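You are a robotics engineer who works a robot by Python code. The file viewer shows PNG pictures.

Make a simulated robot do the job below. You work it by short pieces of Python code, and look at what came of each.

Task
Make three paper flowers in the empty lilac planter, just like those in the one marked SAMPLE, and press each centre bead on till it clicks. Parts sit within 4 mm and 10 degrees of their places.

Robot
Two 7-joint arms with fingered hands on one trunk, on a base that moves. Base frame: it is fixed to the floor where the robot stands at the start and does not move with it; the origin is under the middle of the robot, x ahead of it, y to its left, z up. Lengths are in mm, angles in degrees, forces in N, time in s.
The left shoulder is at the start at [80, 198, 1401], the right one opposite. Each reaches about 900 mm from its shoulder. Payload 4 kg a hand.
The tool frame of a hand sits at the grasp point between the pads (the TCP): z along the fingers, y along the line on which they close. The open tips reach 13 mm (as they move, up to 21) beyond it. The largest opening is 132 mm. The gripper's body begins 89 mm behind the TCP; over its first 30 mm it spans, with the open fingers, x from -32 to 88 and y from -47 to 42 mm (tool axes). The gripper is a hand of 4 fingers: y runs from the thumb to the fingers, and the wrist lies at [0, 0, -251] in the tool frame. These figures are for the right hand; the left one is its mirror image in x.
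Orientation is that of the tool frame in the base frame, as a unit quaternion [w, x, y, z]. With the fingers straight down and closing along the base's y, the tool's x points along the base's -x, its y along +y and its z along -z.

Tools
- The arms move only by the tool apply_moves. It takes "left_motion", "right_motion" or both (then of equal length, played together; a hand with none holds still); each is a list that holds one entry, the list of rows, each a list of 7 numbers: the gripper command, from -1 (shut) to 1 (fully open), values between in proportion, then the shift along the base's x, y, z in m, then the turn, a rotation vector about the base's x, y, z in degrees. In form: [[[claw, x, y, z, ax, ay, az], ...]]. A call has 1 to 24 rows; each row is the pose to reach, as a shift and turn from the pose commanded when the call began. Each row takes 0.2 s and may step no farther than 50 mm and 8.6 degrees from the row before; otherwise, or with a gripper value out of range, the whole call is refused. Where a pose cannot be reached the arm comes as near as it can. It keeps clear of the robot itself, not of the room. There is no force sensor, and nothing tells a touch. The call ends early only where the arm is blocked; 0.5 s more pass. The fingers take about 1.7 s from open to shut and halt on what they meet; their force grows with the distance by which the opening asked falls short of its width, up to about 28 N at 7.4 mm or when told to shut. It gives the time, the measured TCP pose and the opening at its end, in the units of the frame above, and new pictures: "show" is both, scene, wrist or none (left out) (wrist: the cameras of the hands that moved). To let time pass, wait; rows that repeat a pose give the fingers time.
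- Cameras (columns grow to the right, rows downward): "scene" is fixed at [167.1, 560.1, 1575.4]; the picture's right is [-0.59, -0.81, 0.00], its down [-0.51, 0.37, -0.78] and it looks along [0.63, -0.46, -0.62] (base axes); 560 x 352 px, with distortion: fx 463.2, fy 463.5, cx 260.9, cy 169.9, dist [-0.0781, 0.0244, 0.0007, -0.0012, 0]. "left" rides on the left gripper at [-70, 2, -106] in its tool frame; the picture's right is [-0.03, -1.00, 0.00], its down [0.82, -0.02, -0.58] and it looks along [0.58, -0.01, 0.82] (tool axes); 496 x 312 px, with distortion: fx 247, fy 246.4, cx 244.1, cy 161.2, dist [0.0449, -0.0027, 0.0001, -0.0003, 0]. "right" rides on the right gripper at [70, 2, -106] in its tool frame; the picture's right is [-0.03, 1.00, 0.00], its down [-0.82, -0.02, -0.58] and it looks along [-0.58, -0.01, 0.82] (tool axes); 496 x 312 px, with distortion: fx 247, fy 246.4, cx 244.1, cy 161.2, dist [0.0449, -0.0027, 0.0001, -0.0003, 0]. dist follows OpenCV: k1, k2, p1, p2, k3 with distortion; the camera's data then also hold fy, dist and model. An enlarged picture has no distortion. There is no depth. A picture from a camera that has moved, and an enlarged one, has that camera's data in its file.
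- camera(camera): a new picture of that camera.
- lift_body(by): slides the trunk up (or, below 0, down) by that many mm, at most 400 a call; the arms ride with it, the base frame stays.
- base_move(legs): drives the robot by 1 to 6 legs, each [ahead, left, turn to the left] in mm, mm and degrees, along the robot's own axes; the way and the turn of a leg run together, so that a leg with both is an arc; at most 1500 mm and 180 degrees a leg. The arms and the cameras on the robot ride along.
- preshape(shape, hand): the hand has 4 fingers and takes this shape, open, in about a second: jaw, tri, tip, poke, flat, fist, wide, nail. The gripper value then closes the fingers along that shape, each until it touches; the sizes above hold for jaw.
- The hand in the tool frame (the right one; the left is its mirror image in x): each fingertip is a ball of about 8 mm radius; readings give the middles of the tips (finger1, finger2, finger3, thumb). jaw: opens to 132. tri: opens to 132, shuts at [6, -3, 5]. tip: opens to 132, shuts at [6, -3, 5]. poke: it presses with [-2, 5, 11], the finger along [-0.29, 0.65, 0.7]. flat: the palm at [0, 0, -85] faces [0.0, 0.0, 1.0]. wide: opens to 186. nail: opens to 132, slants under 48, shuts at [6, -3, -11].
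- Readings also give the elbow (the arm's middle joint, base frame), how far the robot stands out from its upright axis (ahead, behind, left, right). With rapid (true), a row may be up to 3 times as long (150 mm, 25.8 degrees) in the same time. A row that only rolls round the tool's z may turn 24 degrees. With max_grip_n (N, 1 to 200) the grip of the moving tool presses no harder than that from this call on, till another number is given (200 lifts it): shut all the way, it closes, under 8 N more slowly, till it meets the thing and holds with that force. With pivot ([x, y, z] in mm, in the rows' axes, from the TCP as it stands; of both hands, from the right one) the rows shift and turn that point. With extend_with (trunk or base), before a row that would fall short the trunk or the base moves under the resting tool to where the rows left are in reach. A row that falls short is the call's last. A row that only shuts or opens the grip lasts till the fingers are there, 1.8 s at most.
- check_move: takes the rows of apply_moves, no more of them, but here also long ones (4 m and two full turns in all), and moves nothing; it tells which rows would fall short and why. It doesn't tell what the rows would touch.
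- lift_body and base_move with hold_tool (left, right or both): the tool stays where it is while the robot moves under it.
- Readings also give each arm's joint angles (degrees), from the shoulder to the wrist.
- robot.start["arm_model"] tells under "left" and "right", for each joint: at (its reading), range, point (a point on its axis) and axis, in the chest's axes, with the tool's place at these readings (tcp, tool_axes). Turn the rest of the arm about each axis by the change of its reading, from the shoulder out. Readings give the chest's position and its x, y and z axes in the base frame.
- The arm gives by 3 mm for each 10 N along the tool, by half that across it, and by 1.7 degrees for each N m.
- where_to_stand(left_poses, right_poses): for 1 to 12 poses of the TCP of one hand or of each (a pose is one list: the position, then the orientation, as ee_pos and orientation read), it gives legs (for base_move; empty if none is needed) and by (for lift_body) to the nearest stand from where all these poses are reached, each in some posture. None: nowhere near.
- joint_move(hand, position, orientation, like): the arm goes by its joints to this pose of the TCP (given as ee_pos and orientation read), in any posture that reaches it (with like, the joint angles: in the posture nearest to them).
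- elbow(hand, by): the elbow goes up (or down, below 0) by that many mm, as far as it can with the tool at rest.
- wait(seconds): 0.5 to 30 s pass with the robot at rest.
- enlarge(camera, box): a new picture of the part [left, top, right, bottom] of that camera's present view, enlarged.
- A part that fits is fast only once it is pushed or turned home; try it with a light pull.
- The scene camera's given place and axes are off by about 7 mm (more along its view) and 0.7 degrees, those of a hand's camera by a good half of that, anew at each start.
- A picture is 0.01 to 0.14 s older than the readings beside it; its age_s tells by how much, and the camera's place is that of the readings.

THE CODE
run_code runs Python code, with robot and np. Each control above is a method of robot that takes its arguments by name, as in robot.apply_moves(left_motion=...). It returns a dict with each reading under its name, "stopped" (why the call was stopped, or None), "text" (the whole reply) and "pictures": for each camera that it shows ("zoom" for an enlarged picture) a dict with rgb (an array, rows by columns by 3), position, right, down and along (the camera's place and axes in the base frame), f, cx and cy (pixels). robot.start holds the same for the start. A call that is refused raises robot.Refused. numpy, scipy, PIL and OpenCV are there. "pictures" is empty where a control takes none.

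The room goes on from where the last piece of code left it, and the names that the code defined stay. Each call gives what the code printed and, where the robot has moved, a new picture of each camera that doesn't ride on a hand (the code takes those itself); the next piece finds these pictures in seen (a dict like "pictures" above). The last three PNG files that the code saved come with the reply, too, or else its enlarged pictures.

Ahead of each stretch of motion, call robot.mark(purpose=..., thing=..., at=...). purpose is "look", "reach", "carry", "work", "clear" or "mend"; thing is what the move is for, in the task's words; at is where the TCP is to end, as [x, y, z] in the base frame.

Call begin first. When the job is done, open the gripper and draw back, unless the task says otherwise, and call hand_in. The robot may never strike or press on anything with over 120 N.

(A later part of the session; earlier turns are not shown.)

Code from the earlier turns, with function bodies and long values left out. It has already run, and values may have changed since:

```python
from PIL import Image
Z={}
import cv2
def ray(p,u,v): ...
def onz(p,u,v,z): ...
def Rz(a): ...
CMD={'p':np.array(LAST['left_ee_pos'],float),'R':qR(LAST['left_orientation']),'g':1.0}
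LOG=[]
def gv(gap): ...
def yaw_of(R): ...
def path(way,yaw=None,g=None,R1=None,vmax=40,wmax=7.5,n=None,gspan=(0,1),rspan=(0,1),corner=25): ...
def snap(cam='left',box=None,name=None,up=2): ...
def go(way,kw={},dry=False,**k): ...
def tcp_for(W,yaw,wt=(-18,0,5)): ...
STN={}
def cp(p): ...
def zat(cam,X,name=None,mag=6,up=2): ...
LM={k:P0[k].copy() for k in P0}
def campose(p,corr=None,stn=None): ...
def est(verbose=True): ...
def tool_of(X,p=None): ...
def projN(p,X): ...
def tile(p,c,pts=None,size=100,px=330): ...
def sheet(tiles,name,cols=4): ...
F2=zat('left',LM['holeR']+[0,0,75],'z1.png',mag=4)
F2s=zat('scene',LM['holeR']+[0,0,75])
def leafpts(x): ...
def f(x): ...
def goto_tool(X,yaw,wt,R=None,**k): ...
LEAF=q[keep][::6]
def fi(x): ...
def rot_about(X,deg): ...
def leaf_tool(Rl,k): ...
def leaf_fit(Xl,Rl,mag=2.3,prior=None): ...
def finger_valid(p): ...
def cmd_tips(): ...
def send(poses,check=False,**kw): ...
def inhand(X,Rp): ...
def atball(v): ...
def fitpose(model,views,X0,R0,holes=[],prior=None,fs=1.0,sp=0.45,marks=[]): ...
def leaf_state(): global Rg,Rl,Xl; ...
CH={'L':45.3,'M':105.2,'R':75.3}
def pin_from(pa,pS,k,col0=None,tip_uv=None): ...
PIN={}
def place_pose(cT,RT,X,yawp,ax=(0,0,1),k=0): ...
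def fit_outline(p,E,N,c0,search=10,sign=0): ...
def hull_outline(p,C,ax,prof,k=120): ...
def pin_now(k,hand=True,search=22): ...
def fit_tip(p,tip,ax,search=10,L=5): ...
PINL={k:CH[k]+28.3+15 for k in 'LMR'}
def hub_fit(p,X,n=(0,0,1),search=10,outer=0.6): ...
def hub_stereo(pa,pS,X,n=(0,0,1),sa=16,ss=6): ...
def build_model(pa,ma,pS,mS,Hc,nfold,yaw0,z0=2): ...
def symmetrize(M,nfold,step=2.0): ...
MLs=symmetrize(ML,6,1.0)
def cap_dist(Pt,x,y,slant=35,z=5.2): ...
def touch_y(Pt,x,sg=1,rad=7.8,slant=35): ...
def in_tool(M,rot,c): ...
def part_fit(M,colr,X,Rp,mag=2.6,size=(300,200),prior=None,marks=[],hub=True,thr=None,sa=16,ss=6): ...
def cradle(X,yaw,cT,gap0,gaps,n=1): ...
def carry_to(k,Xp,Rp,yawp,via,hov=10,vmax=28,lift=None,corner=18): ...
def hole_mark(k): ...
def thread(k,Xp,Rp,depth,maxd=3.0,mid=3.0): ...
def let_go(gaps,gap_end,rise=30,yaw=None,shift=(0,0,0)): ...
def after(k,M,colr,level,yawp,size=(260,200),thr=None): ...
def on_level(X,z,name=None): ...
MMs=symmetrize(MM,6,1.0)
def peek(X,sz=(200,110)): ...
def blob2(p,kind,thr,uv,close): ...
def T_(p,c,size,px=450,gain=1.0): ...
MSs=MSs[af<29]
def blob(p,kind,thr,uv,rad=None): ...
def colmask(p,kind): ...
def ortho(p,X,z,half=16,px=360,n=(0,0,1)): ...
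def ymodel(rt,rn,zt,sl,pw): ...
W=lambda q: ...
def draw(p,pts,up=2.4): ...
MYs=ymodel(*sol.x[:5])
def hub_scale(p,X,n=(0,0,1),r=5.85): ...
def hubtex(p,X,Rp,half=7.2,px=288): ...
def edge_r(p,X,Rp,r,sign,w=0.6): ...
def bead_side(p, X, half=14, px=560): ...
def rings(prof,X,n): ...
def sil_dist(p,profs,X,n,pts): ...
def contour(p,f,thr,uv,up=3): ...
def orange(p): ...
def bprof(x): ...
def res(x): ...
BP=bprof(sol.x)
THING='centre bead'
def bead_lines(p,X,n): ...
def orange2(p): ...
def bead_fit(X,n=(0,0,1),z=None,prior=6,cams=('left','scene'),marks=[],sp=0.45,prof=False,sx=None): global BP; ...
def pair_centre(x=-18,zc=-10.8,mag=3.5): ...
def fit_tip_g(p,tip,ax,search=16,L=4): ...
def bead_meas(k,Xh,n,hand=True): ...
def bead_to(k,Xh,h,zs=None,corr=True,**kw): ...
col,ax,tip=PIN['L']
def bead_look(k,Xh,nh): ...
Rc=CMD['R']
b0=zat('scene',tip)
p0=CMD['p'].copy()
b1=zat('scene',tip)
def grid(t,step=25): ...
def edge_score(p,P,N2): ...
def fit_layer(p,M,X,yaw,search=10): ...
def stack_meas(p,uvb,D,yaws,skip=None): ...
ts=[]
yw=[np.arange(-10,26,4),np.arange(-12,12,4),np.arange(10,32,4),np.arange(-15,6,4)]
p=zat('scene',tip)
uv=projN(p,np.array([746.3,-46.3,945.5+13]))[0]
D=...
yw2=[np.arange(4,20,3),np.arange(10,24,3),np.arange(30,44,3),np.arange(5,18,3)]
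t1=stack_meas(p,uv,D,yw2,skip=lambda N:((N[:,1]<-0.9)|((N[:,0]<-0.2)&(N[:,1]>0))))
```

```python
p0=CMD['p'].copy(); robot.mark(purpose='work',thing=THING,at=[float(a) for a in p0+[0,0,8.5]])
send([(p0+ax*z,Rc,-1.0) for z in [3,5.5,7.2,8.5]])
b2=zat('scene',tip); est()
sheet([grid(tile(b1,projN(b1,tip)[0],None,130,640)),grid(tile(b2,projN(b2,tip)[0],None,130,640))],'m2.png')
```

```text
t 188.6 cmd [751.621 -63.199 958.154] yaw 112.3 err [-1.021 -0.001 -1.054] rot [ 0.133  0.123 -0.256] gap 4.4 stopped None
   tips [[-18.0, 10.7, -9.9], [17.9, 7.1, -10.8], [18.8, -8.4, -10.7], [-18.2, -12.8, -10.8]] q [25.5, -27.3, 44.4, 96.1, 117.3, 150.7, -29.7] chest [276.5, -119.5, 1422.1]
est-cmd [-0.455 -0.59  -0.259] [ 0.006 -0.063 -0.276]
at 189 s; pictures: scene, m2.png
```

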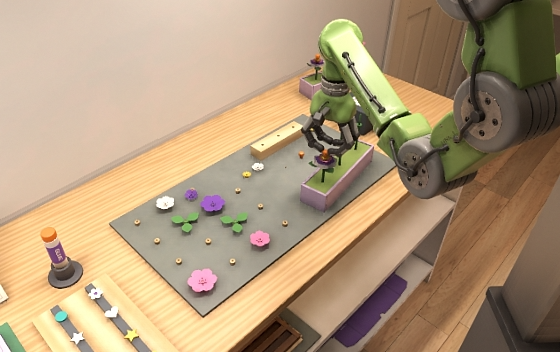

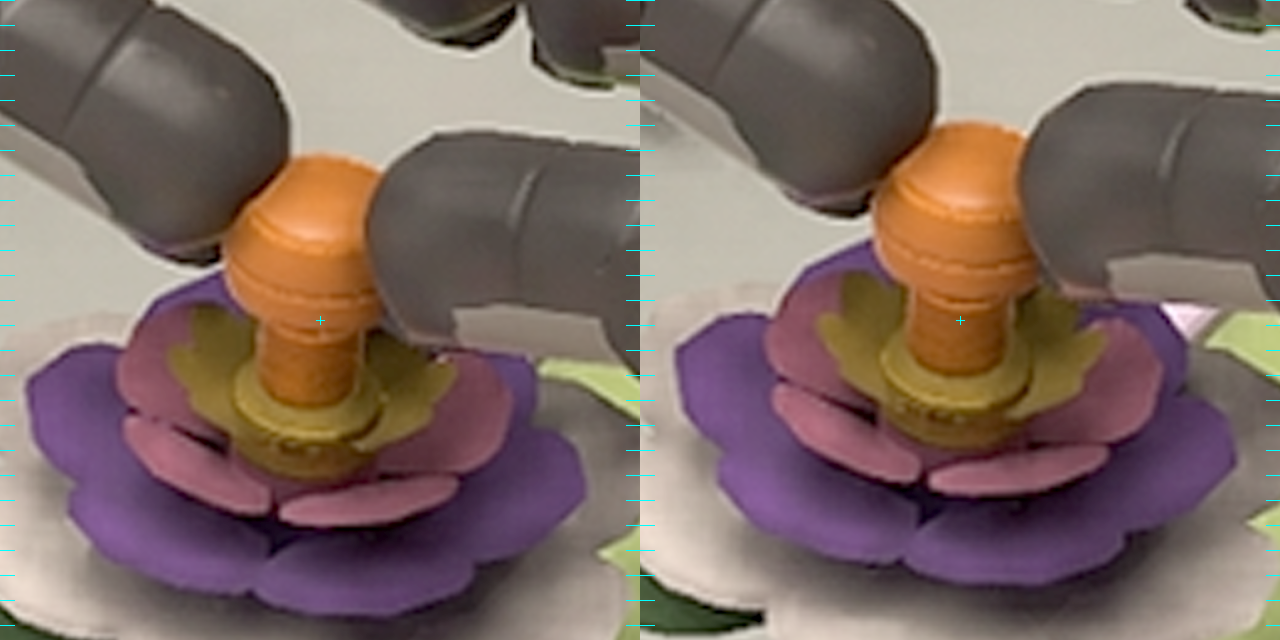

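```python
p0=CMD['p'].copy()
send([(p0-ax*z,Rc,-1.0) for z in [2,3.6,4.4]])
let_go([12,18,22],26,rise=32)
p=zat('scene',tip); uv=projN(p,np.array([746.3,-46.3,945.5+13]))[0]
t1=stack_meas(p,uv,D,yw2)
Image.fromarray(cv2.resize(t1,None,fx=1.3,fy=1.3)).save('m.png')
pl=snap('left',name='a.png')
```

```text
t 189.4 cmd [751.609 -63.185 953.754] yaw 112.3 err [2.091 0.585 0.646] rot [-0.026  0.091 -0.255] gap 4.4 stopped None
   tips [[-18.0, 10.7, -9.9], [17.9, 7.1, -10.8], [18.8, -8.4, -10.7], [-18.2, -12.8, -10.8]] q [25.6, -26.7, 43.3, 96.2, 118.1, 149.8, -29.0] chest [276.5, -119.5, 1422.1]
t 192.2 cmd [751.609 -63.185 985.754] yaw 112.3 err [ 0.391  0.585 -0.754] rot [-0.026  0.091 -0.255] gap 24.1 stopped None
   tips [[-18.5, 21.7, -9.6], [17.7, 20.8, -9.4], [18.3, -21.0, -10.7], [-18.4, -21.6, -11.1]] q [25.6, -31.3, 54.1, 92.9, 111.1, 157.9, -36.0] chest [276.5, -119.5, 1422.1]
[745.702 -46.547 945.185] [(np.float64(-0.22), np.float64(3.7), 10), (np.float64(-4.26), np.float64(5.4), 16), (np.float64(-8.4), np.float64(5.0), 36), (np.float64(-14.26), np.float64(5.0), 8)]
at 192 s; pictures: scene, m.png, a.png
```

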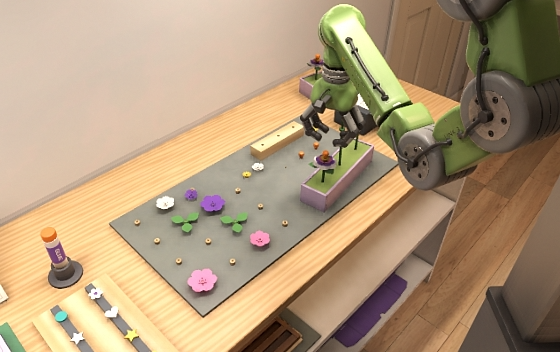

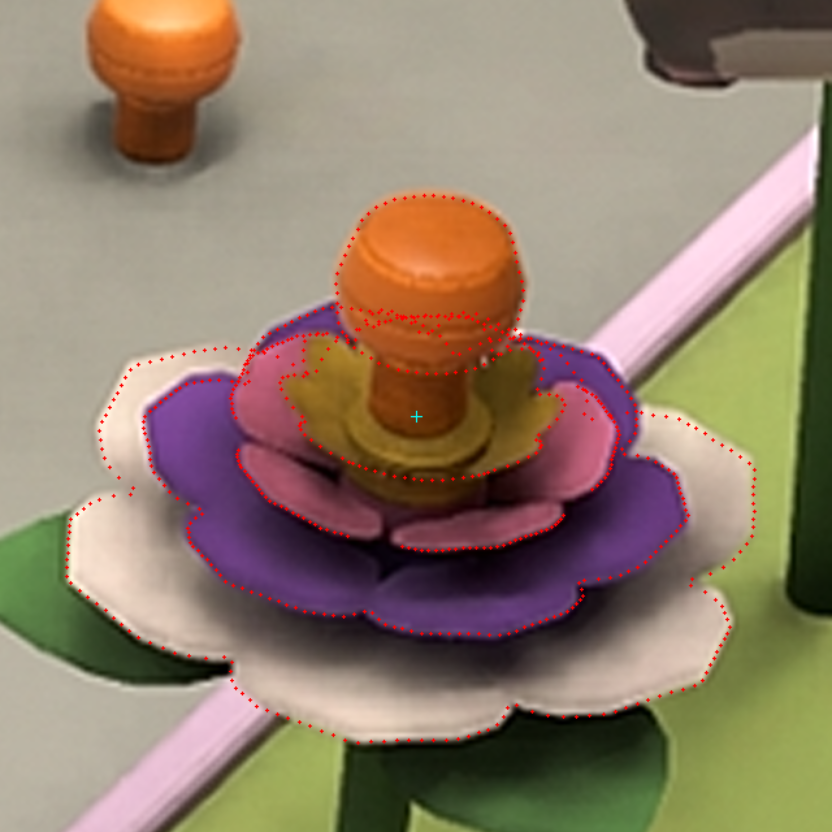

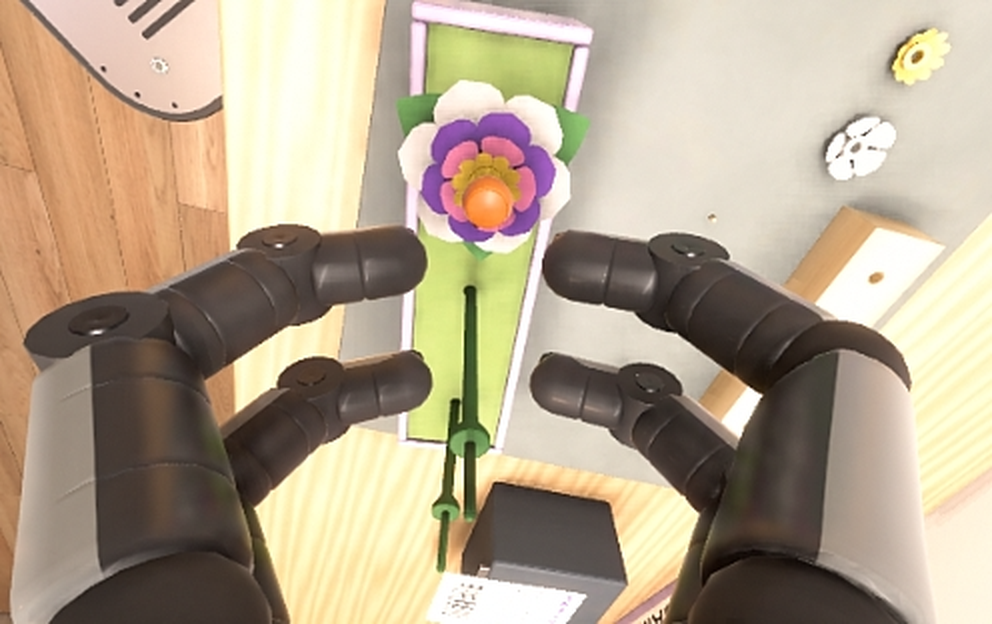

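```python
print(CH,PINL)
a=np.degrees(np.arctan2(LEAF[:,1],LEAF[:,0])); sel=(np.abs(a)<58)&(LEAF[:,1]>=0); o=np.argsort(LEAF[sel,0]); print(LEAF[sel][o][::max(1,sel.sum()//22)].round(1))
sc_=snap('scene'); G2={'pinkL':(405,562),'pinkM':(520,478),'leaf1':(371,445),'leaf2':(471,445),'purpL':(426,408),'whiteM':(330,405),'purpS':(383,388)}
ts=[]; PART={}
for k,(u,v) in G2.items():
    X=onz(cp(sc_),u/2-0.25,v/2-0.25,839.5 if k!='purpS' else 832.5); p=zat('scene',X); uv,s,sc,E=hub_fit(p,X,search=14); X=onz(cp(p),*uv,X[2]); PART[k]=X; print(k,X,round(sc,1)); ts.append(tile(p,uv,E,200,330))
sheet(ts,'m.png')
```

```text
{'L': 45.3, 'M': 105.2, 'R': 75.3} {'L': 88.6, 'M': 148.5, 'R': 118.6}
[[ 8.5  4.8 -2.6]
 [ 9.2  5.7 -2.5]
 [10.3  6.5 -2.4]
 [11.2  7.3 -2.3]
 [12.1  8.2 -2.2]
 [13.2  8.9 -2.1]
 [14.4  9.5 -2. ]
 [15.5 10.2 -1.9]
 [16.7 10.8 -1.8]
 [18.1 11.1 -1.7]
 [19.6 11.3 -1.5]
 [21.  11.4 -1.4]
 [22.1 11.  -1.4]
 [23.3 10.8 -1.4]
 [24.5 10.4 -1.3]
 [25.5  9.6 -1.3]
 [26.5  9.1 -1.3]
 [27.5  8.3 -1.3]
 [28.5  7.6 -1.2]
 [29.5  6.7 -1.2]
 [30.4  5.8 -1.2]
 [31.3  4.9 -1.1]
 [32.3  4.1 -1.1]
 [33.1  3.  -1. ]
 [34.1  2.1 -0.9]
 [35.   1.1 -0.8]]
pinkL [694.314 311.32  839.5  ] 10.6
pinkM [715.717 156.705 839.5  ] 10.4
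leaf1 [859.286 255.585 839.5  ] 8.5
leaf2 [793.017 167.411 839.5  ] 8.6
purpL [870.15  178.176 839.5  ] 9.0
whiteM [936.392 266.214 839.5  ] 9.4
purpS [933.451 199.564 832.5  ] 10.7
at 192 s; pictures: m.png
```

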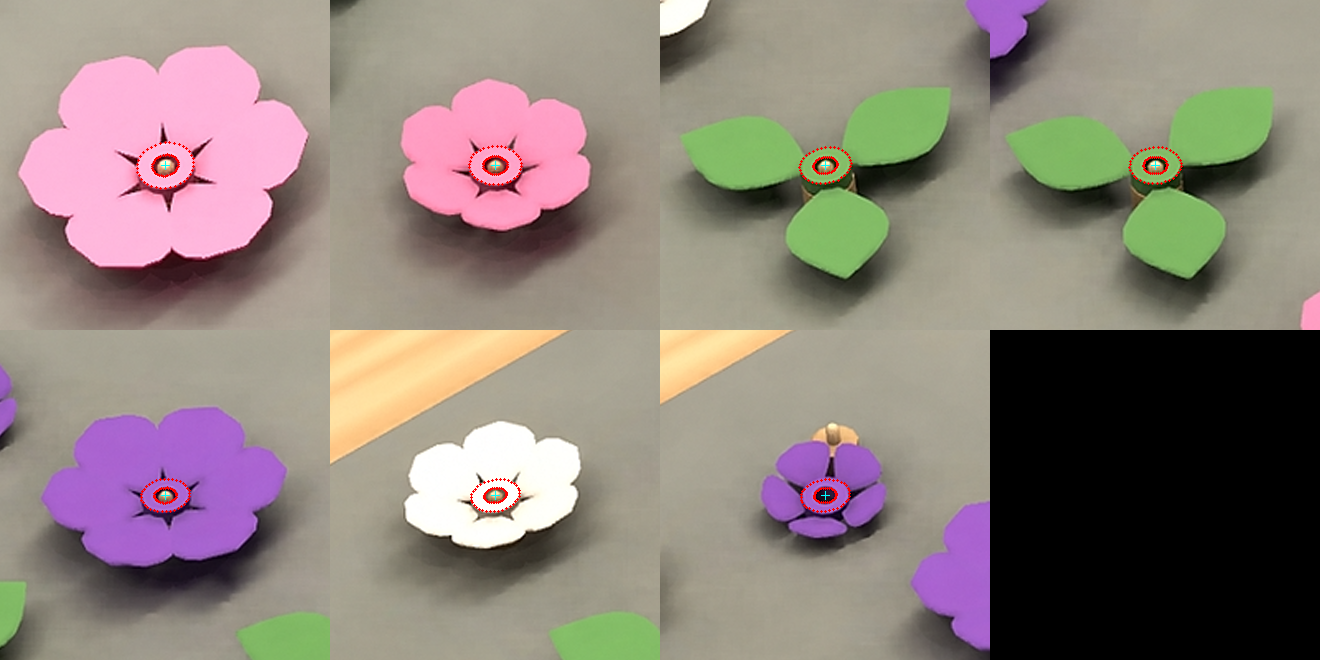

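```python
THING='leaf'; Xl=PART['leaf2'].copy(); cL=np.array([-38.5,0,-2.3]); T=tcp_for(Xl,97.8,cL); print(T)
robot.mark(purpose='reach',thing=THING,at=[float(a) for a in T])
go([[772,25,988],T+[0,0,55],T+[0,0,13]],yaw=97.8,g=gv(27),vmax=40,corner=30)
Xl=on_level(Xl,839.5)
Xl2,Rl=leaf_fit(Xl,Rz(37.8),prior=3); print(np.degrees(np.arctan2(Rl[1,0],Rl[0,0])))
pl=snap('left',name='a.png')
```

```text
[798.242 129.267 837.2  ]
t 195.0 cmd [798.242 129.267 850.2  ] yaw 97.8 err [0.058 2.533 0.4  ] rot [0.162 0.011 0.065] gap 24.3 stopped None
   tips [[-18.5, 21.7, -9.6], [17.7, 20.8, -9.4], [18.3, -21.0, -10.7], [-18.4, -21.6, -11.1]] q [58.3, -10.7, 30.3, 75.5, 140.7, 116.8, -53.3] chest [276.9, -119.0, 1422.1]
scene [793.106 167.529 839.5  ] stereo [792.309 168.311 840.454] 0.52
locate [ 0.366 -0.58   0.161] [-0.021 -0.013  0.003] res mm [0.01  0.022]
leaf [791.937 168.504 841.27 ] n [-0.01   0.005  1.   ] tilt 0.6 err 0.22 tool [-38.069   0.666   9.608]
37.9650088219015
at 195 s; pictures: scene, m2.png, m.png, a.png
```

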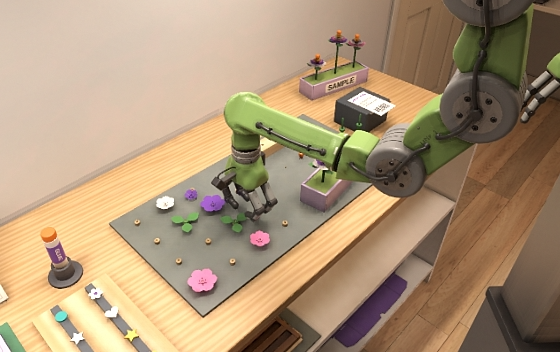

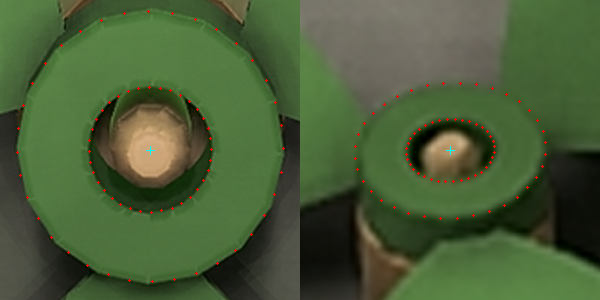

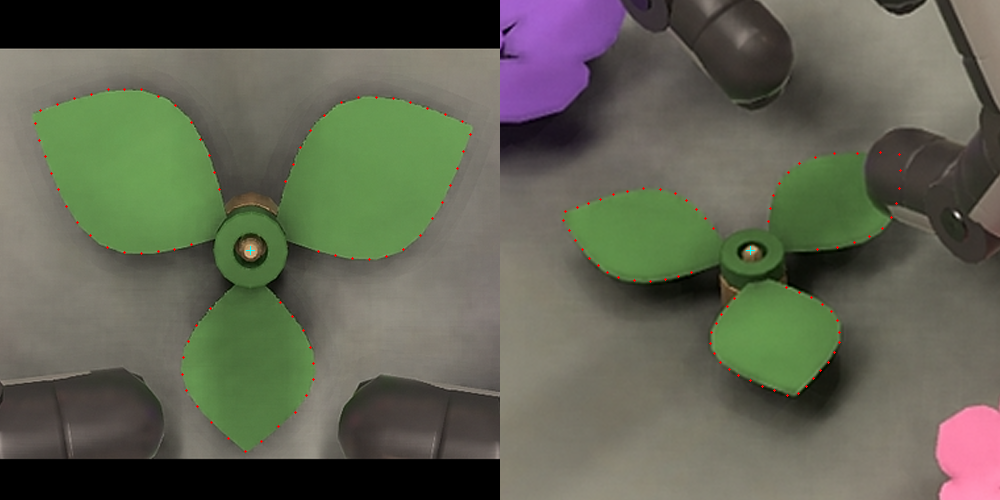

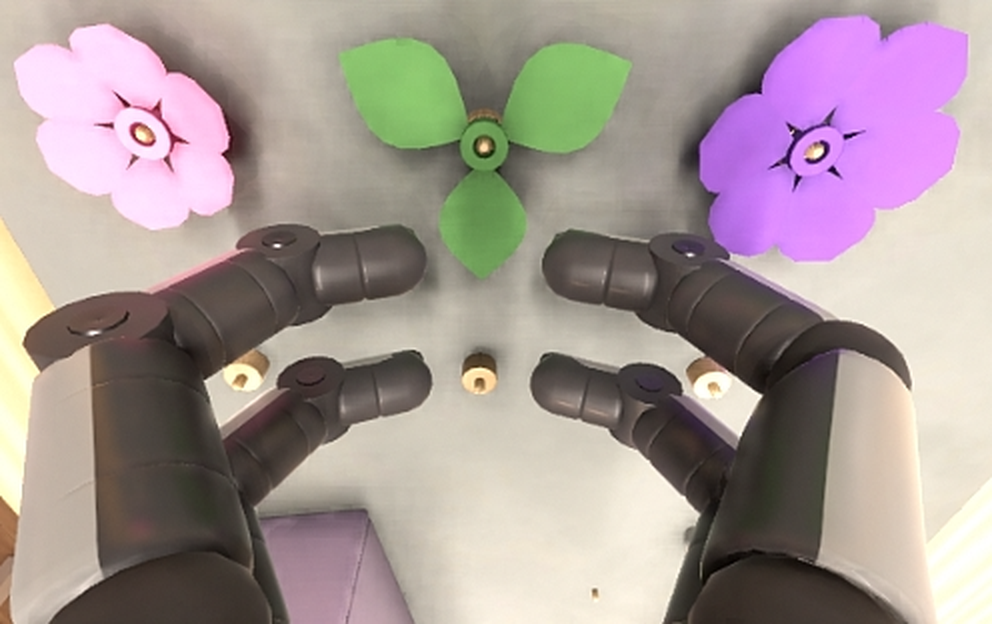

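```python
STN.pop(('left',len(LOG)-1),None); Xl=on_level(Xl,839.8); yc=pair_centre(-18)
Ed=Xl+Rz(38-120)@np.array([20.3,0,-1.1]); print(tool_of(Ed))
T,R1=goto_tool(Ed,98.0,[-18,yc,-3.8]); print(T)
send(path([T],R1=R1,g=gv(24),vmax=6)+[(T,R1,-1.0)],max_grip_n=1)
Xq,Rq=leaf_fit(Xl2,Rl); pl=snap('left',name='a.png')
```

```text
scene [792.806 167.717 839.8  ] stereo [792.321 168.309 840.389] 0.53
locate [ 0.191 -0.536  0.145] [-0.019 -0.007  0.001] res mm [0.004 0.02 ]
pair [np.float64(21.11826382809326), np.float64(-21.146159583712212)] centre -0.013947877809476594
[-17.263   0.472  12.109]
[797.943 128.512 834.333]
t 197.2 cmd [797.943 128.512 834.333] yaw 98.1 err [ 0.157 -0.512  0.067] rot [ 0.074 -0.228 -0.217] gap 7.4 stopped None
   tips [[-18.0, 12.1, -11.4], [17.9, 8.3, -11.3], [17.8, -6.1, -10.3], [-18.5, -16.0, -10.9]] q [58.3, -9.7, 28.0, 74.3, 143.1, 112.9, -51.3] chest [276.8, -119.0, 1422.1]
leaf [793.705 167.597 840.444] n [-0.028 -0.07   0.997] tilt 4.3 err 0.19 tool [-39.458  -0.69   -7.137]
at 197 s; pictures: scene, m2.png, m.png, a.png
```

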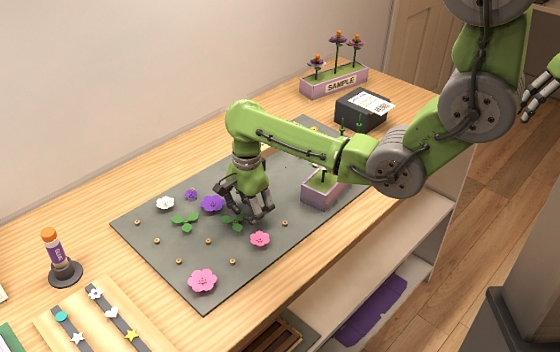

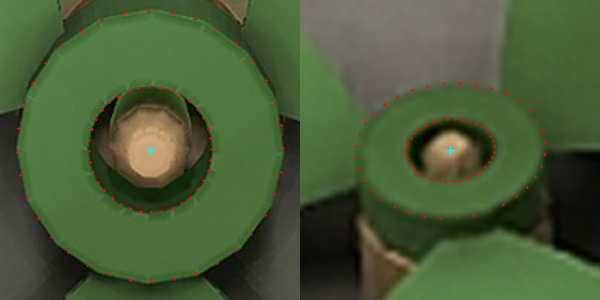

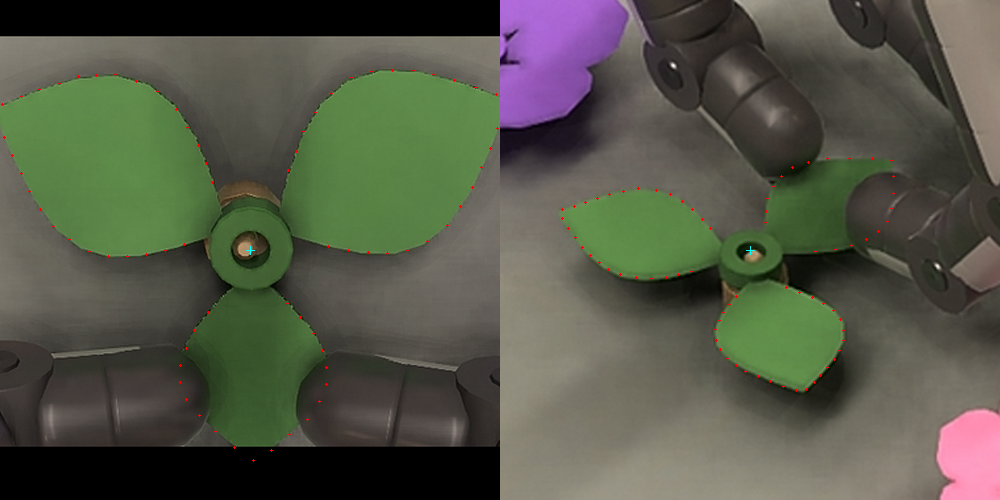

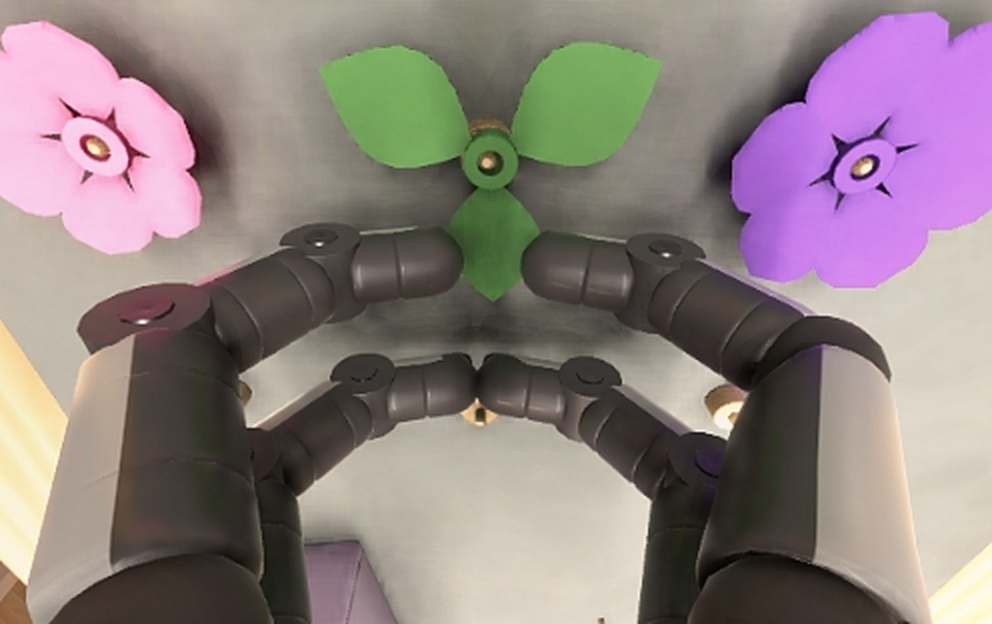

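```python
robot.mark(purpose='carry',thing=THING,at=[float(a) for a in T+[0,0,11]])
ey=R1[:,1]
send([(T+[0,0,z]+ey*s,R1,-1.0) for z,s in [(0.6,0.3),(1.3,0.6),(2.1,0.8),(3,0.8),(4,0.8),(5.2,0.8),(6.6,0.8),(8.5,0.8),(11,0.8)]])
Xq,Rq=leaf_fit(Xq+[0,0,8],Rl); pl=snap('left',name='a.png')
```

```text
t 199.3 cmd [797.151 128.399 845.333] yaw 98.1 err [ 0.449  0.001 -0.533] rot [-0.002 -0.314 -0.217] gap 5.6 stopped None
   tips [[-18.0, 12.3, -10.7], [17.9, 8.3, -11.3], [17.8, -6.1, -10.3], [-17.7, -15.2, -10.5]] q [58.4, -10.6, 29.6, 75.4, 141.9, 115.4, -52.7] chest [276.9, -119.0, 1422.1]
leaf [792.3   168.2   851.149] n [ 0.028 -0.058  0.998] tilt 3.7 err 0.15 tool [-39.691  -0.265  -6.342]
at 199 s; pictures: scene, m.png, a.png
```

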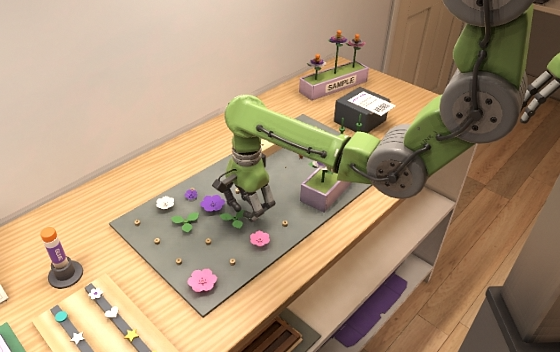

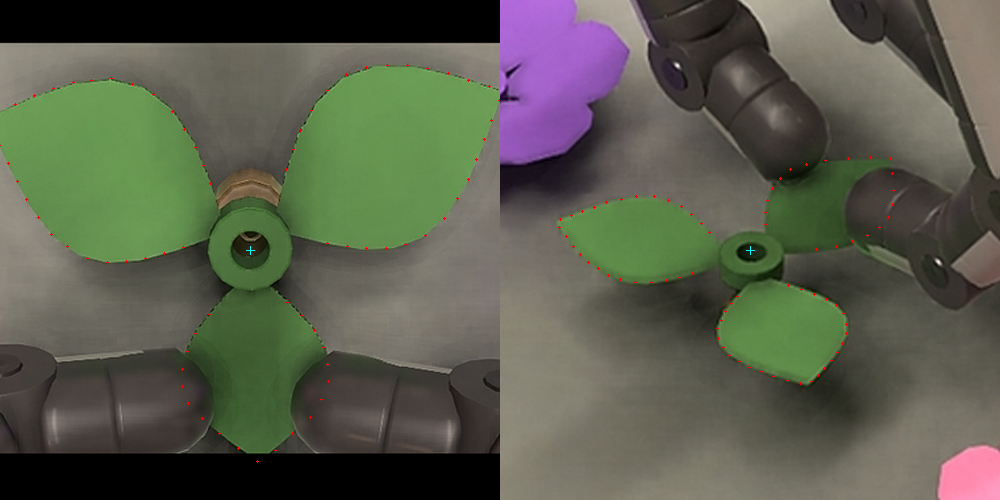

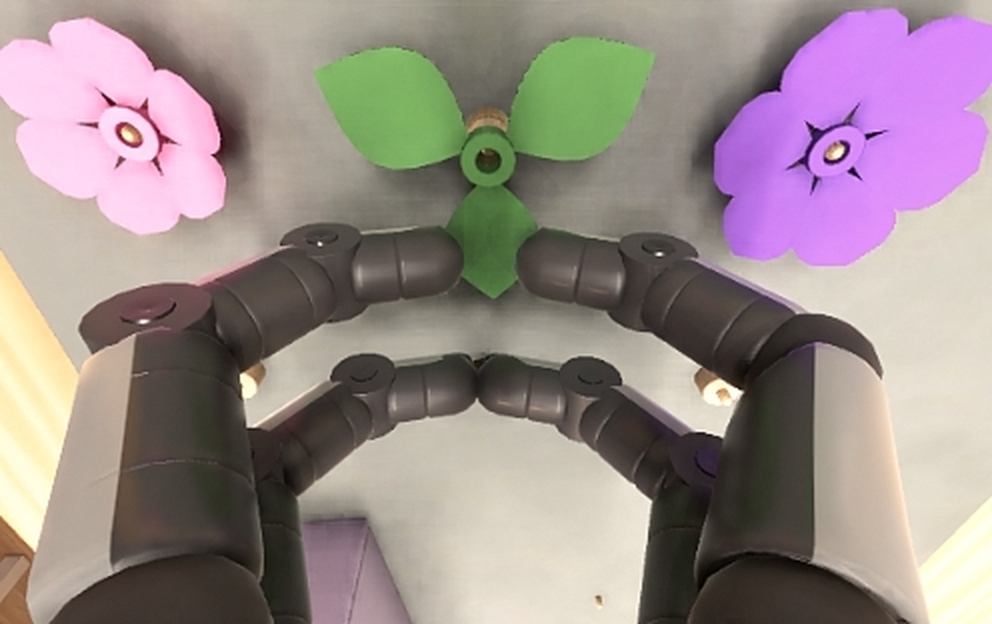

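```python
for k in 'RM':
    col,ax,tip,tl=pin_from(F2,F2s,k); ax=ax/np.linalg.norm(ax); piv=LM['hole'+k]-[0,0,15]; tip=piv+ax*PINL[k]; PIN[k]=(tip-ax*29.7,ax,tip); print(k,PIN[k])
t,R=est(False); cT,RT=inhand(Xq,Rq); print(cT)
T,R1=place_pose(cT,RT,PIN['R'][2]+PIN['R'][1]*10,46.2,PIN['R'][1]); print(T,yaw_of(R1),R1[:,2])
go([[850,70,930],[885,-60,990],[872,-190,992],[830,-238,T[2]+5],T],R1=R1,dry=True,vmax=36)
```

```text
locate [ 0.117  0.238 -0.047] [ 0.026 -0.012  0.004] res mm [ 0.01  -0.011]
R col [-0.16   0.026 74.857] 0.08 tip [ -0.213   0.034 104.357]
R (array([ 790.584, -199.486,  951.581]), array([-0.002,  0.   ,  1.   ]), array([ 790.531, -199.478,  981.281]))
locate [ 1.864 -0.457 -0.078] [-0.046 -0.113 -0.008] res mm [0.045 0.025]
M col [ -1.782   1.463 106.59 ] 1.88 tip [ -2.215   1.818 136.085]
M (array([ 766.658, -121.417,  981.282]), array([-0.015,  0.012,  1.   ]), array([ 766.222, -121.06 , 1010.977]))
[-39.691  -0.265  -6.342]
[ 798.799 -238.63   987.558] 102.09147293097021 [ 0.039 -0.059 -0.997]
19 every row is in reach
at 199 s; pictures: scene
```

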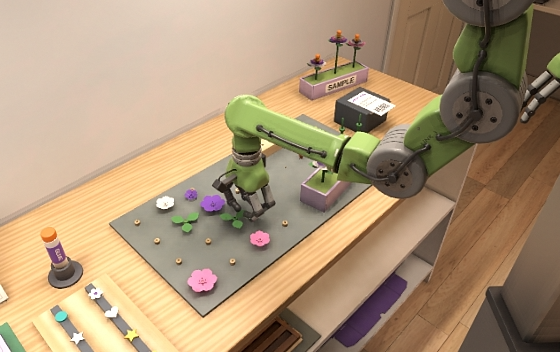

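```python
robot.mark(purpose='carry',thing=THING,at=[float(a) for a in T-[0,0,25]])
go([CMD['p']+[3,-3,25],[850,60,935],[885,-60,990],[872,-190,993],[830,-238,T[2]+5],T],R1=R1,vmax=34,corner=28)
t,R=est(False); Xh,Rh=t+R@cT,R@RT
sheet(pin_now('R',hand=False),'m2.png')
Xh,Rh=leaf_fit(Xh,Rh); pl=snap('left',name='a.png')
```

```text
t 203.6 cmd [ 798.799 -238.63   987.558] yaw 102.1 err [ 0.801  0.23  -0.258] rot [-0.055  0.003 -0.034] gap 5.5 stopped None
   tips [[-18.0, 12.3, -10.7], [17.9, 8.3, -11.3], [17.8, -6.1, -10.3], [-17.7, -15.2, -10.5]] q [3.1, -6.3, 40.0, 82.8, 121.6, 147.9, -14.1] chest [276.3, -120.6, 1421.5]
pin R scene only [  5.318 -13.323 102.729] score 3.1
leaf [ 791.48  -200.103  991.041] n [ 0.009 -0.015  1.   ] tilt 1.0 err 0.28 tool [-39.74   -0.536  -6.172]
at 204 s; pictures: scene, m2.png, m.png, a.png
```

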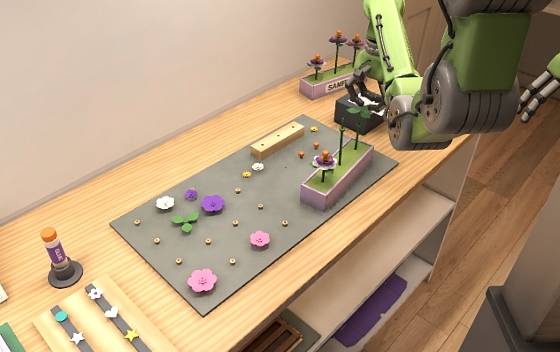

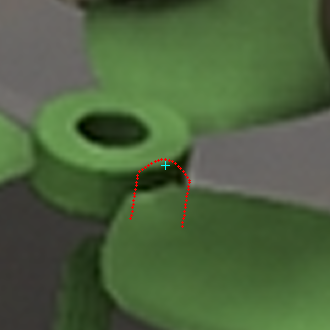

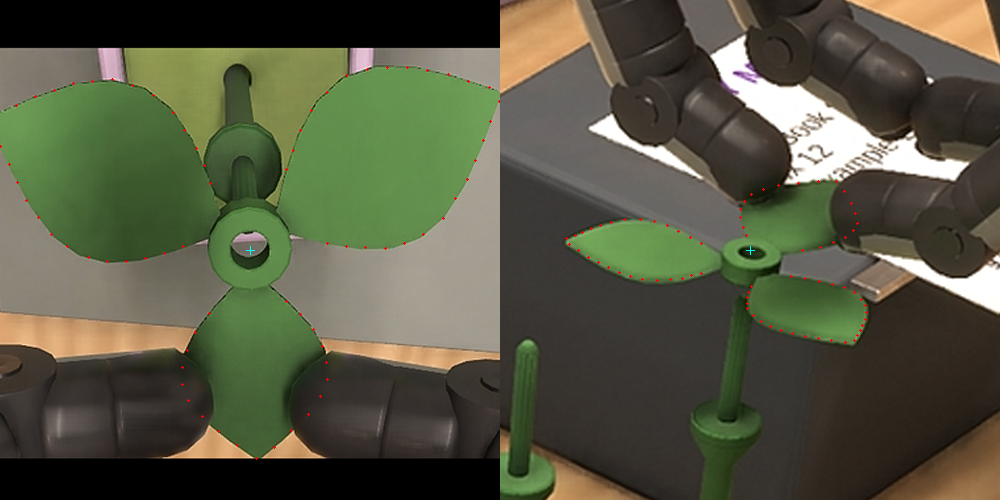

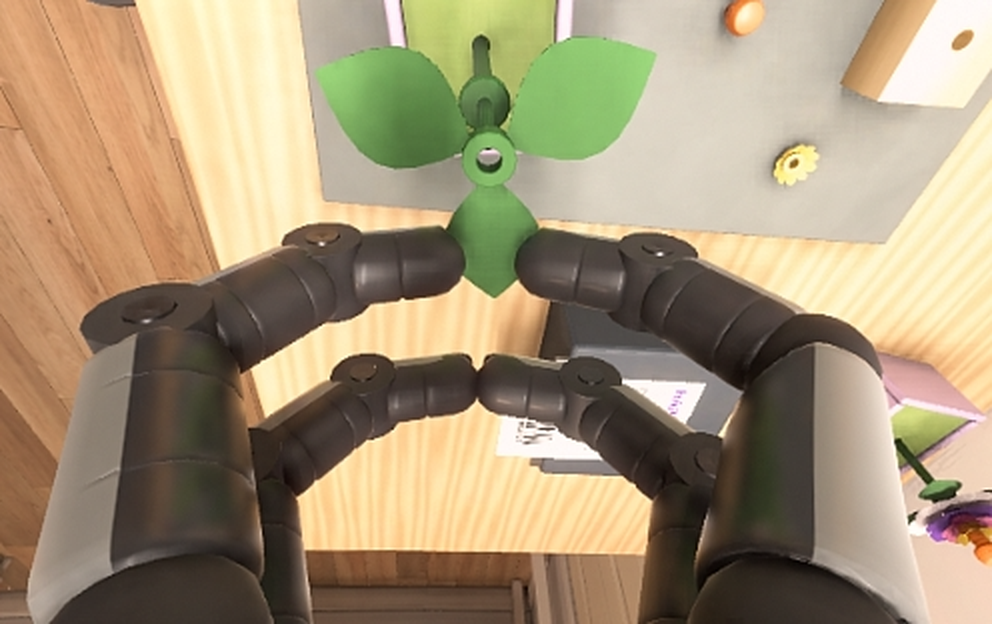

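```python
STN.pop(('left',len(LOG)-1),None)
hole=LM['holeR']; pa=zat('left',hole+[0,0,60],mag=3.2); pS=zat('scene',hole+[0,0,90])
col,ax,tip,tl=pin_from(pa,pS,'R'); piv=hole-[0,0,15]; tip=piv+ax*PINL['R']; PIN['R']=(tip-ax*29.7,ax,tip)
pz=zat('left',Xh); Xh2,uv1,uv2,tl2=hub_stereo(pz,pS,Xh,Rh[:,2],sa=20,ss=8)
uvS,sc,E=fit_tip_g(pS,tip,ax,search=3,L=8); print('tip scene',uvS-projN(pS,tip)[0],sc)
sheet(tl+tl2+[tile(pS,projN(pS,tip)[0],E,60)],'m.png',3); print(tip,Xh2-tip, tool_of(Xh2))
```

```text
locate [-0.57   0.154 -0.054] [ 0.015  0.049 -0.007] res mm [-0.026 -0.013]
R col [-0.174  0.078 74.887] 0.12 tip [ -0.231   0.103 104.387]
hub [ 790.68  -199.63   990.943] miss 0.16 scales 0.983 0.937
tip scene [0.  0.3] 3.9470751679554232
[ 790.513 -199.409  981.281] [ 0.167 -0.221  9.662] [-39.78   -0.424  -6.543]
at 204 s; pictures: m.png
```

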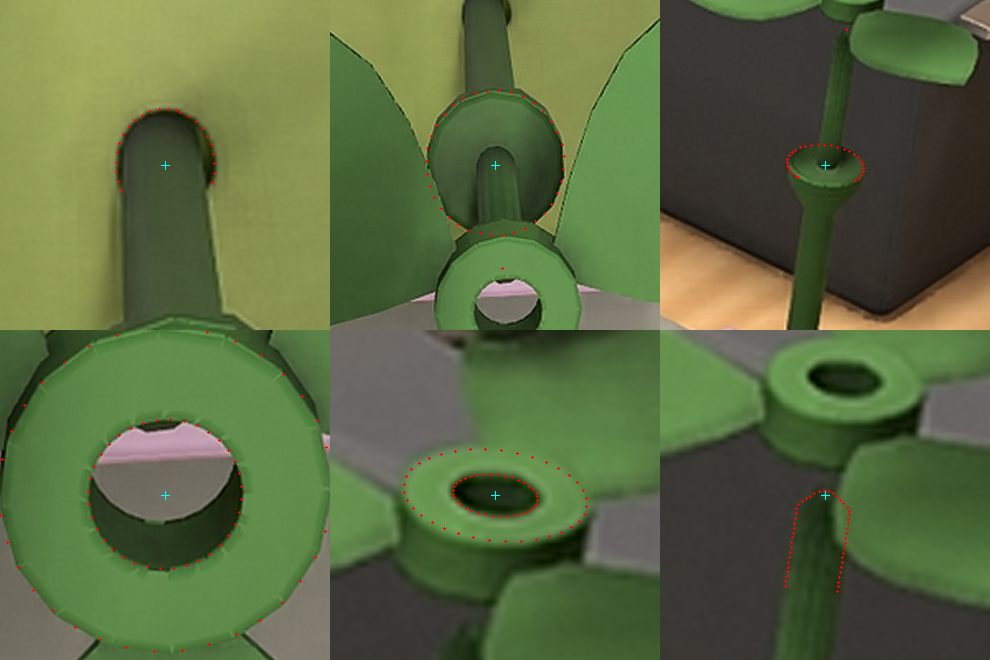

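```python
Xs=thread('R',Xh2,Rh,1.5); peek(Xs,(260,110))
```

```text
offset [-0.153  0.183 -0.   ] hub top above tip 9.661883942707089
t 205.1 cmd [ 798.667 -238.457  976.396] yaw 102.1 err [-0.267  1.357  0.004] rot [ 0.035 -0.066  0.041] gap 5.5 stopped None
   tips [[-18.0, 12.3, -10.7], [17.9, 8.3, -11.3], [17.8, -6.1, -10.3], [-17.7, -15.2, -10.5]] q [3.2, -5.6, 37.2, 83.4, 124.0, 144.9, -11.8] chest [276.4, -120.6, 1421.5]
at 205 s; pictures: scene, m3.png
```

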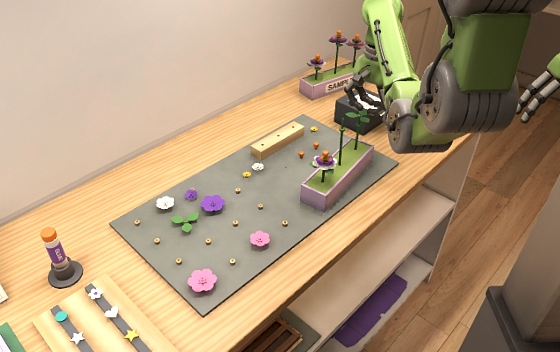

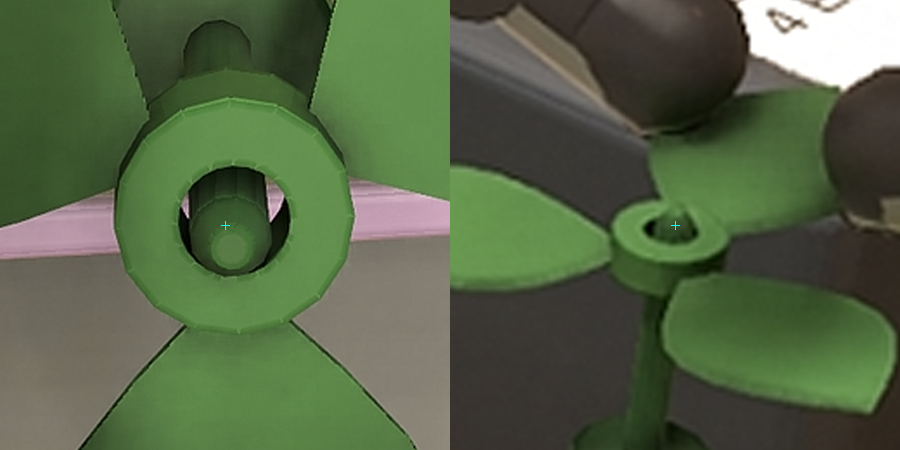

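```python
col,ax,tip=PIN['R']; p0=CMD['p'].copy()
send(path([p0-ax*19.5],vmax=5.5))
let_go([16,20,25],30,rise=38)
Xq,Rq=leaf_fit(col+ax*5.5,Rz(46.2)); print(np.degrees(np.arctan2(Rq[1,0],Rq[0,0])))
a=np.degrees(np.arctan2(MLs[:,1],MLs[:,0])); sel=(a>=-1)&(a<32); o=np.argsort(a[sel]); print(np.c_[a[sel],np.hypot(MLs[sel,0],MLs[sel,1]),MLs[sel,2]][o][::2].round(1))
a=np.degrees(np.arctan2(MMs[:,1],MMs[:,0])); sel=(a>=-1)&(a<32); o=np.argsort(a[sel]); print(np.c_[a[sel],np.hypot(MMs[sel,0],MMs[sel,1]),MMs[sel,2]][o][::2].round(1))
pl=snap('left',name='a.png')
```

```text
t 206.6 cmd [ 798.705 -238.474  956.896] yaw 102.1 err [-0.405  0.974  1.004] rot [ 0.035 -0.066  0.041] gap 5.5 stopped None
   tips [[-18.0, 12.3, -10.7], [17.9, 8.3, -11.3], [17.8, -6.1, -10.3], [-17.7, -15.2, -10.5]] q [3.2, -4.5, 33.1, 84.0, 127.9, 139.7, -8.0] chest [276.4, -120.7, 1421.5]
t 209.2 cmd [ 798.705 -238.474  994.896] yaw 102.1 err [ 0.495  0.574 -0.096] rot [-0.055  0.003 -0.034] gap 28.2 stopped None
   tips [[-17.8, 23.3, -11.1], [17.4, 22.8, -11.8], [17.8, -23.6, -11.2], [-18.3, -22.6, -10.4]] q [3.3, -6.7, 41.8, 82.3, 120.0, 149.9, -15.9] chest [276.5, -120.8, 1421.5]
leaf [ 794.633 -199.756  957.254] n [0.007 0.    1.   ] tilt 0.4 err 0.18 tool [-41.286  -2.475  34.962]
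52.55233010363147
[[ 0.  29.   3.8]
 [ 2.  28.7  3.8]
 [ 4.  28.4  3.8]
 [ 6.  28.1  3.8]
 [ 8.  27.8  3.7]
 [10.  27.6  3.7]
 [12.  27.5  3.6]
 [14.  27.3  3.5]
 [16.  27.2  3.4]
 [18.  26.8  3.3]
 [20.  26.3  3.2]
 [22.  25.7  3. ]
 [24.  25.2  2.9]
 [26.  24.3  2.7]
 [28.  23.2  2.5]
 [30.  22.1  2.4]
 [32.  23.2  2.5]]
[[ 0.  21.9  3.3]
 [ 2.  21.8  3.3]
 [ 4.  21.5  3.3]
 [ 6.  21.3  3.3]
 [ 8.  21.1  3.2]
 [10.  21.   3.2]
 [12.  20.9  3.1]
 [14.  20.8  3. ]
 [16.  20.7  2.9]
 [18.  20.5  2.8]
 [20.  20.1  2.7]
 [22.  19.8  2.6]
 [24.  19.4  2.4]
 [26.  18.9  2.3]
 [28.  18.   2.1]
 [30.  17.4  2. ]]
at 209 s; pictures: scene, m.png, a.png
```

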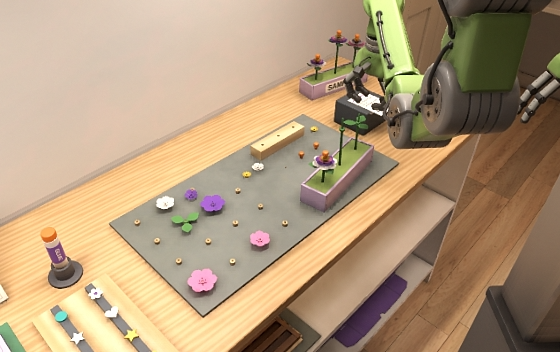

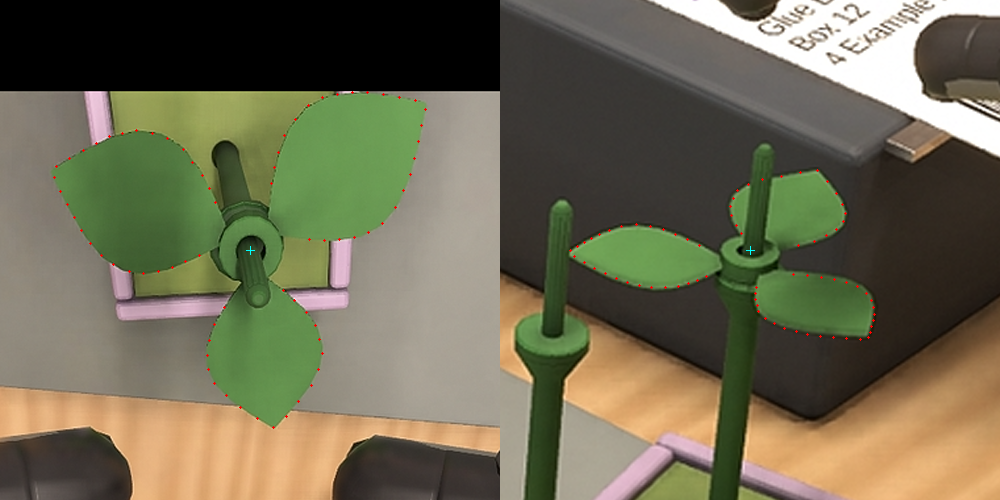

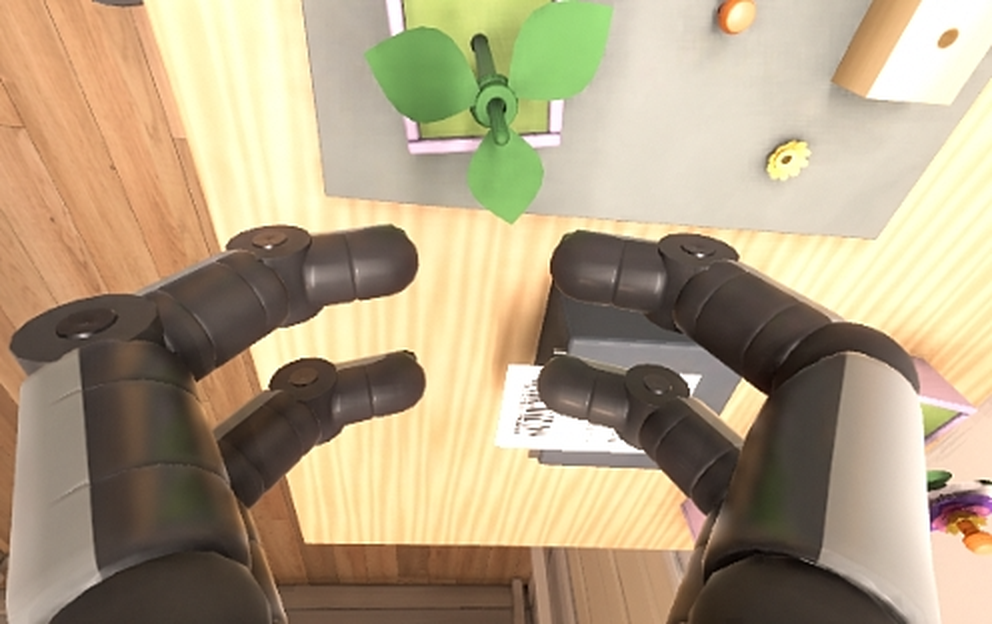

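```python
def pin_upd(k,search=30,hand=False):
    col,ax,tip=PIN[k]; hole=LM['hole'+k]; piv=hole-[0,0,15]; Lt=PINL[k]
    pS=zat('scene',tip-[0,0,10]); uvS,sc,E=fit_tip_g(pS,tip,ax,search=search,L=5)
    o,d=ray(cp(pS),*uvS); b=(o-piv)@d; s=-b-np.sqrt(b*b-((o-piv)@(o-piv)-Lt**2)); tS=o+s*d; ax=(tS-piv)/Lt
    uv2,sc2,E2=fit_tip(pS,tS,ax,search=1.5) ; print('pin',k,tS-hole,'score %.1f'%sc,'edge shift',uv2-uvS)
    ok=sc>3.5 and np.linalg.norm((tS-hole)[:2])<9
    if ok: PIN[k]=(tS-ax*29.7,ax,tS)
    else: print('   NOT taken')
    return [tile(pS,uvS,E,60,300)]
tl=pin_upd('R')+pin_upd('M'); sheet(tl,'m2.png')
THING='large pink petal'; Xp=PART['pinkL'].copy(); Rp=Rz(2.8); cG=np.array([-18,0,-1.0]); T=tcp_for(Xp,122.8,cG); print(T)
robot.mark(purpose='reach',thing=THING,at=[float(a) for a in T])
go([[866,-185,1002],[868,-30,990],[770,190,935],T+[0,0,45],T+[0,0,14]],yaw=122.8,g=gv(50),vmax=44,corner=35)
Xp=on_level(Xp,839.7)
Xq,Rq=part_fit(MLs,'pink',Xp,Rp,prior=3)
pl=snap('left',name='a.png')
```

```text
pin R [  4.541  -0.729 103.511] score 5.5 edge shift [2.4 2.5]
pin M [  3.899   4.551 133.379] score 6.0 edge shift [ 2.2 -0.9]
[704.065 296.189 838.5  ]
t 213.7 cmd [704.065 296.189 852.5  ] yaw 122.8 err [-0.065  2.011  0.2  ] rot [-0.21  -0.146 -0.186] gap 49.6 stopped None
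   tips [[-18.0, 32.8, -8.9], [18.3, 31.3, -9.7], [18.3, -32.5, -9.6], [-18.3, -32.3, -9.1]] q [87.6, -5.8, 30.1, 70.2, 141.6, 116.1, -57.4] chest [277.7, -118.9, 1421.9]
scene [694.042 311.349 839.7  ] stereo [693.121 311.618 841.071] 0.36
locate [ 0.303  0.353 -0.058] [ 0.013 -0.01   0.007] res mm [ 0.017 -0.005]
part [693.454 311.684 840.395] tilt 0.6 n [-0.006  0.009] yaw 2.9 err 0.22 | tool [-17.766   0.879  11.882] n [-0.006  0.001] | est-cmd [-0.323  1.062 -0.128]
at 214 s; pictures: scene, m2.png, m.png, a.png
```

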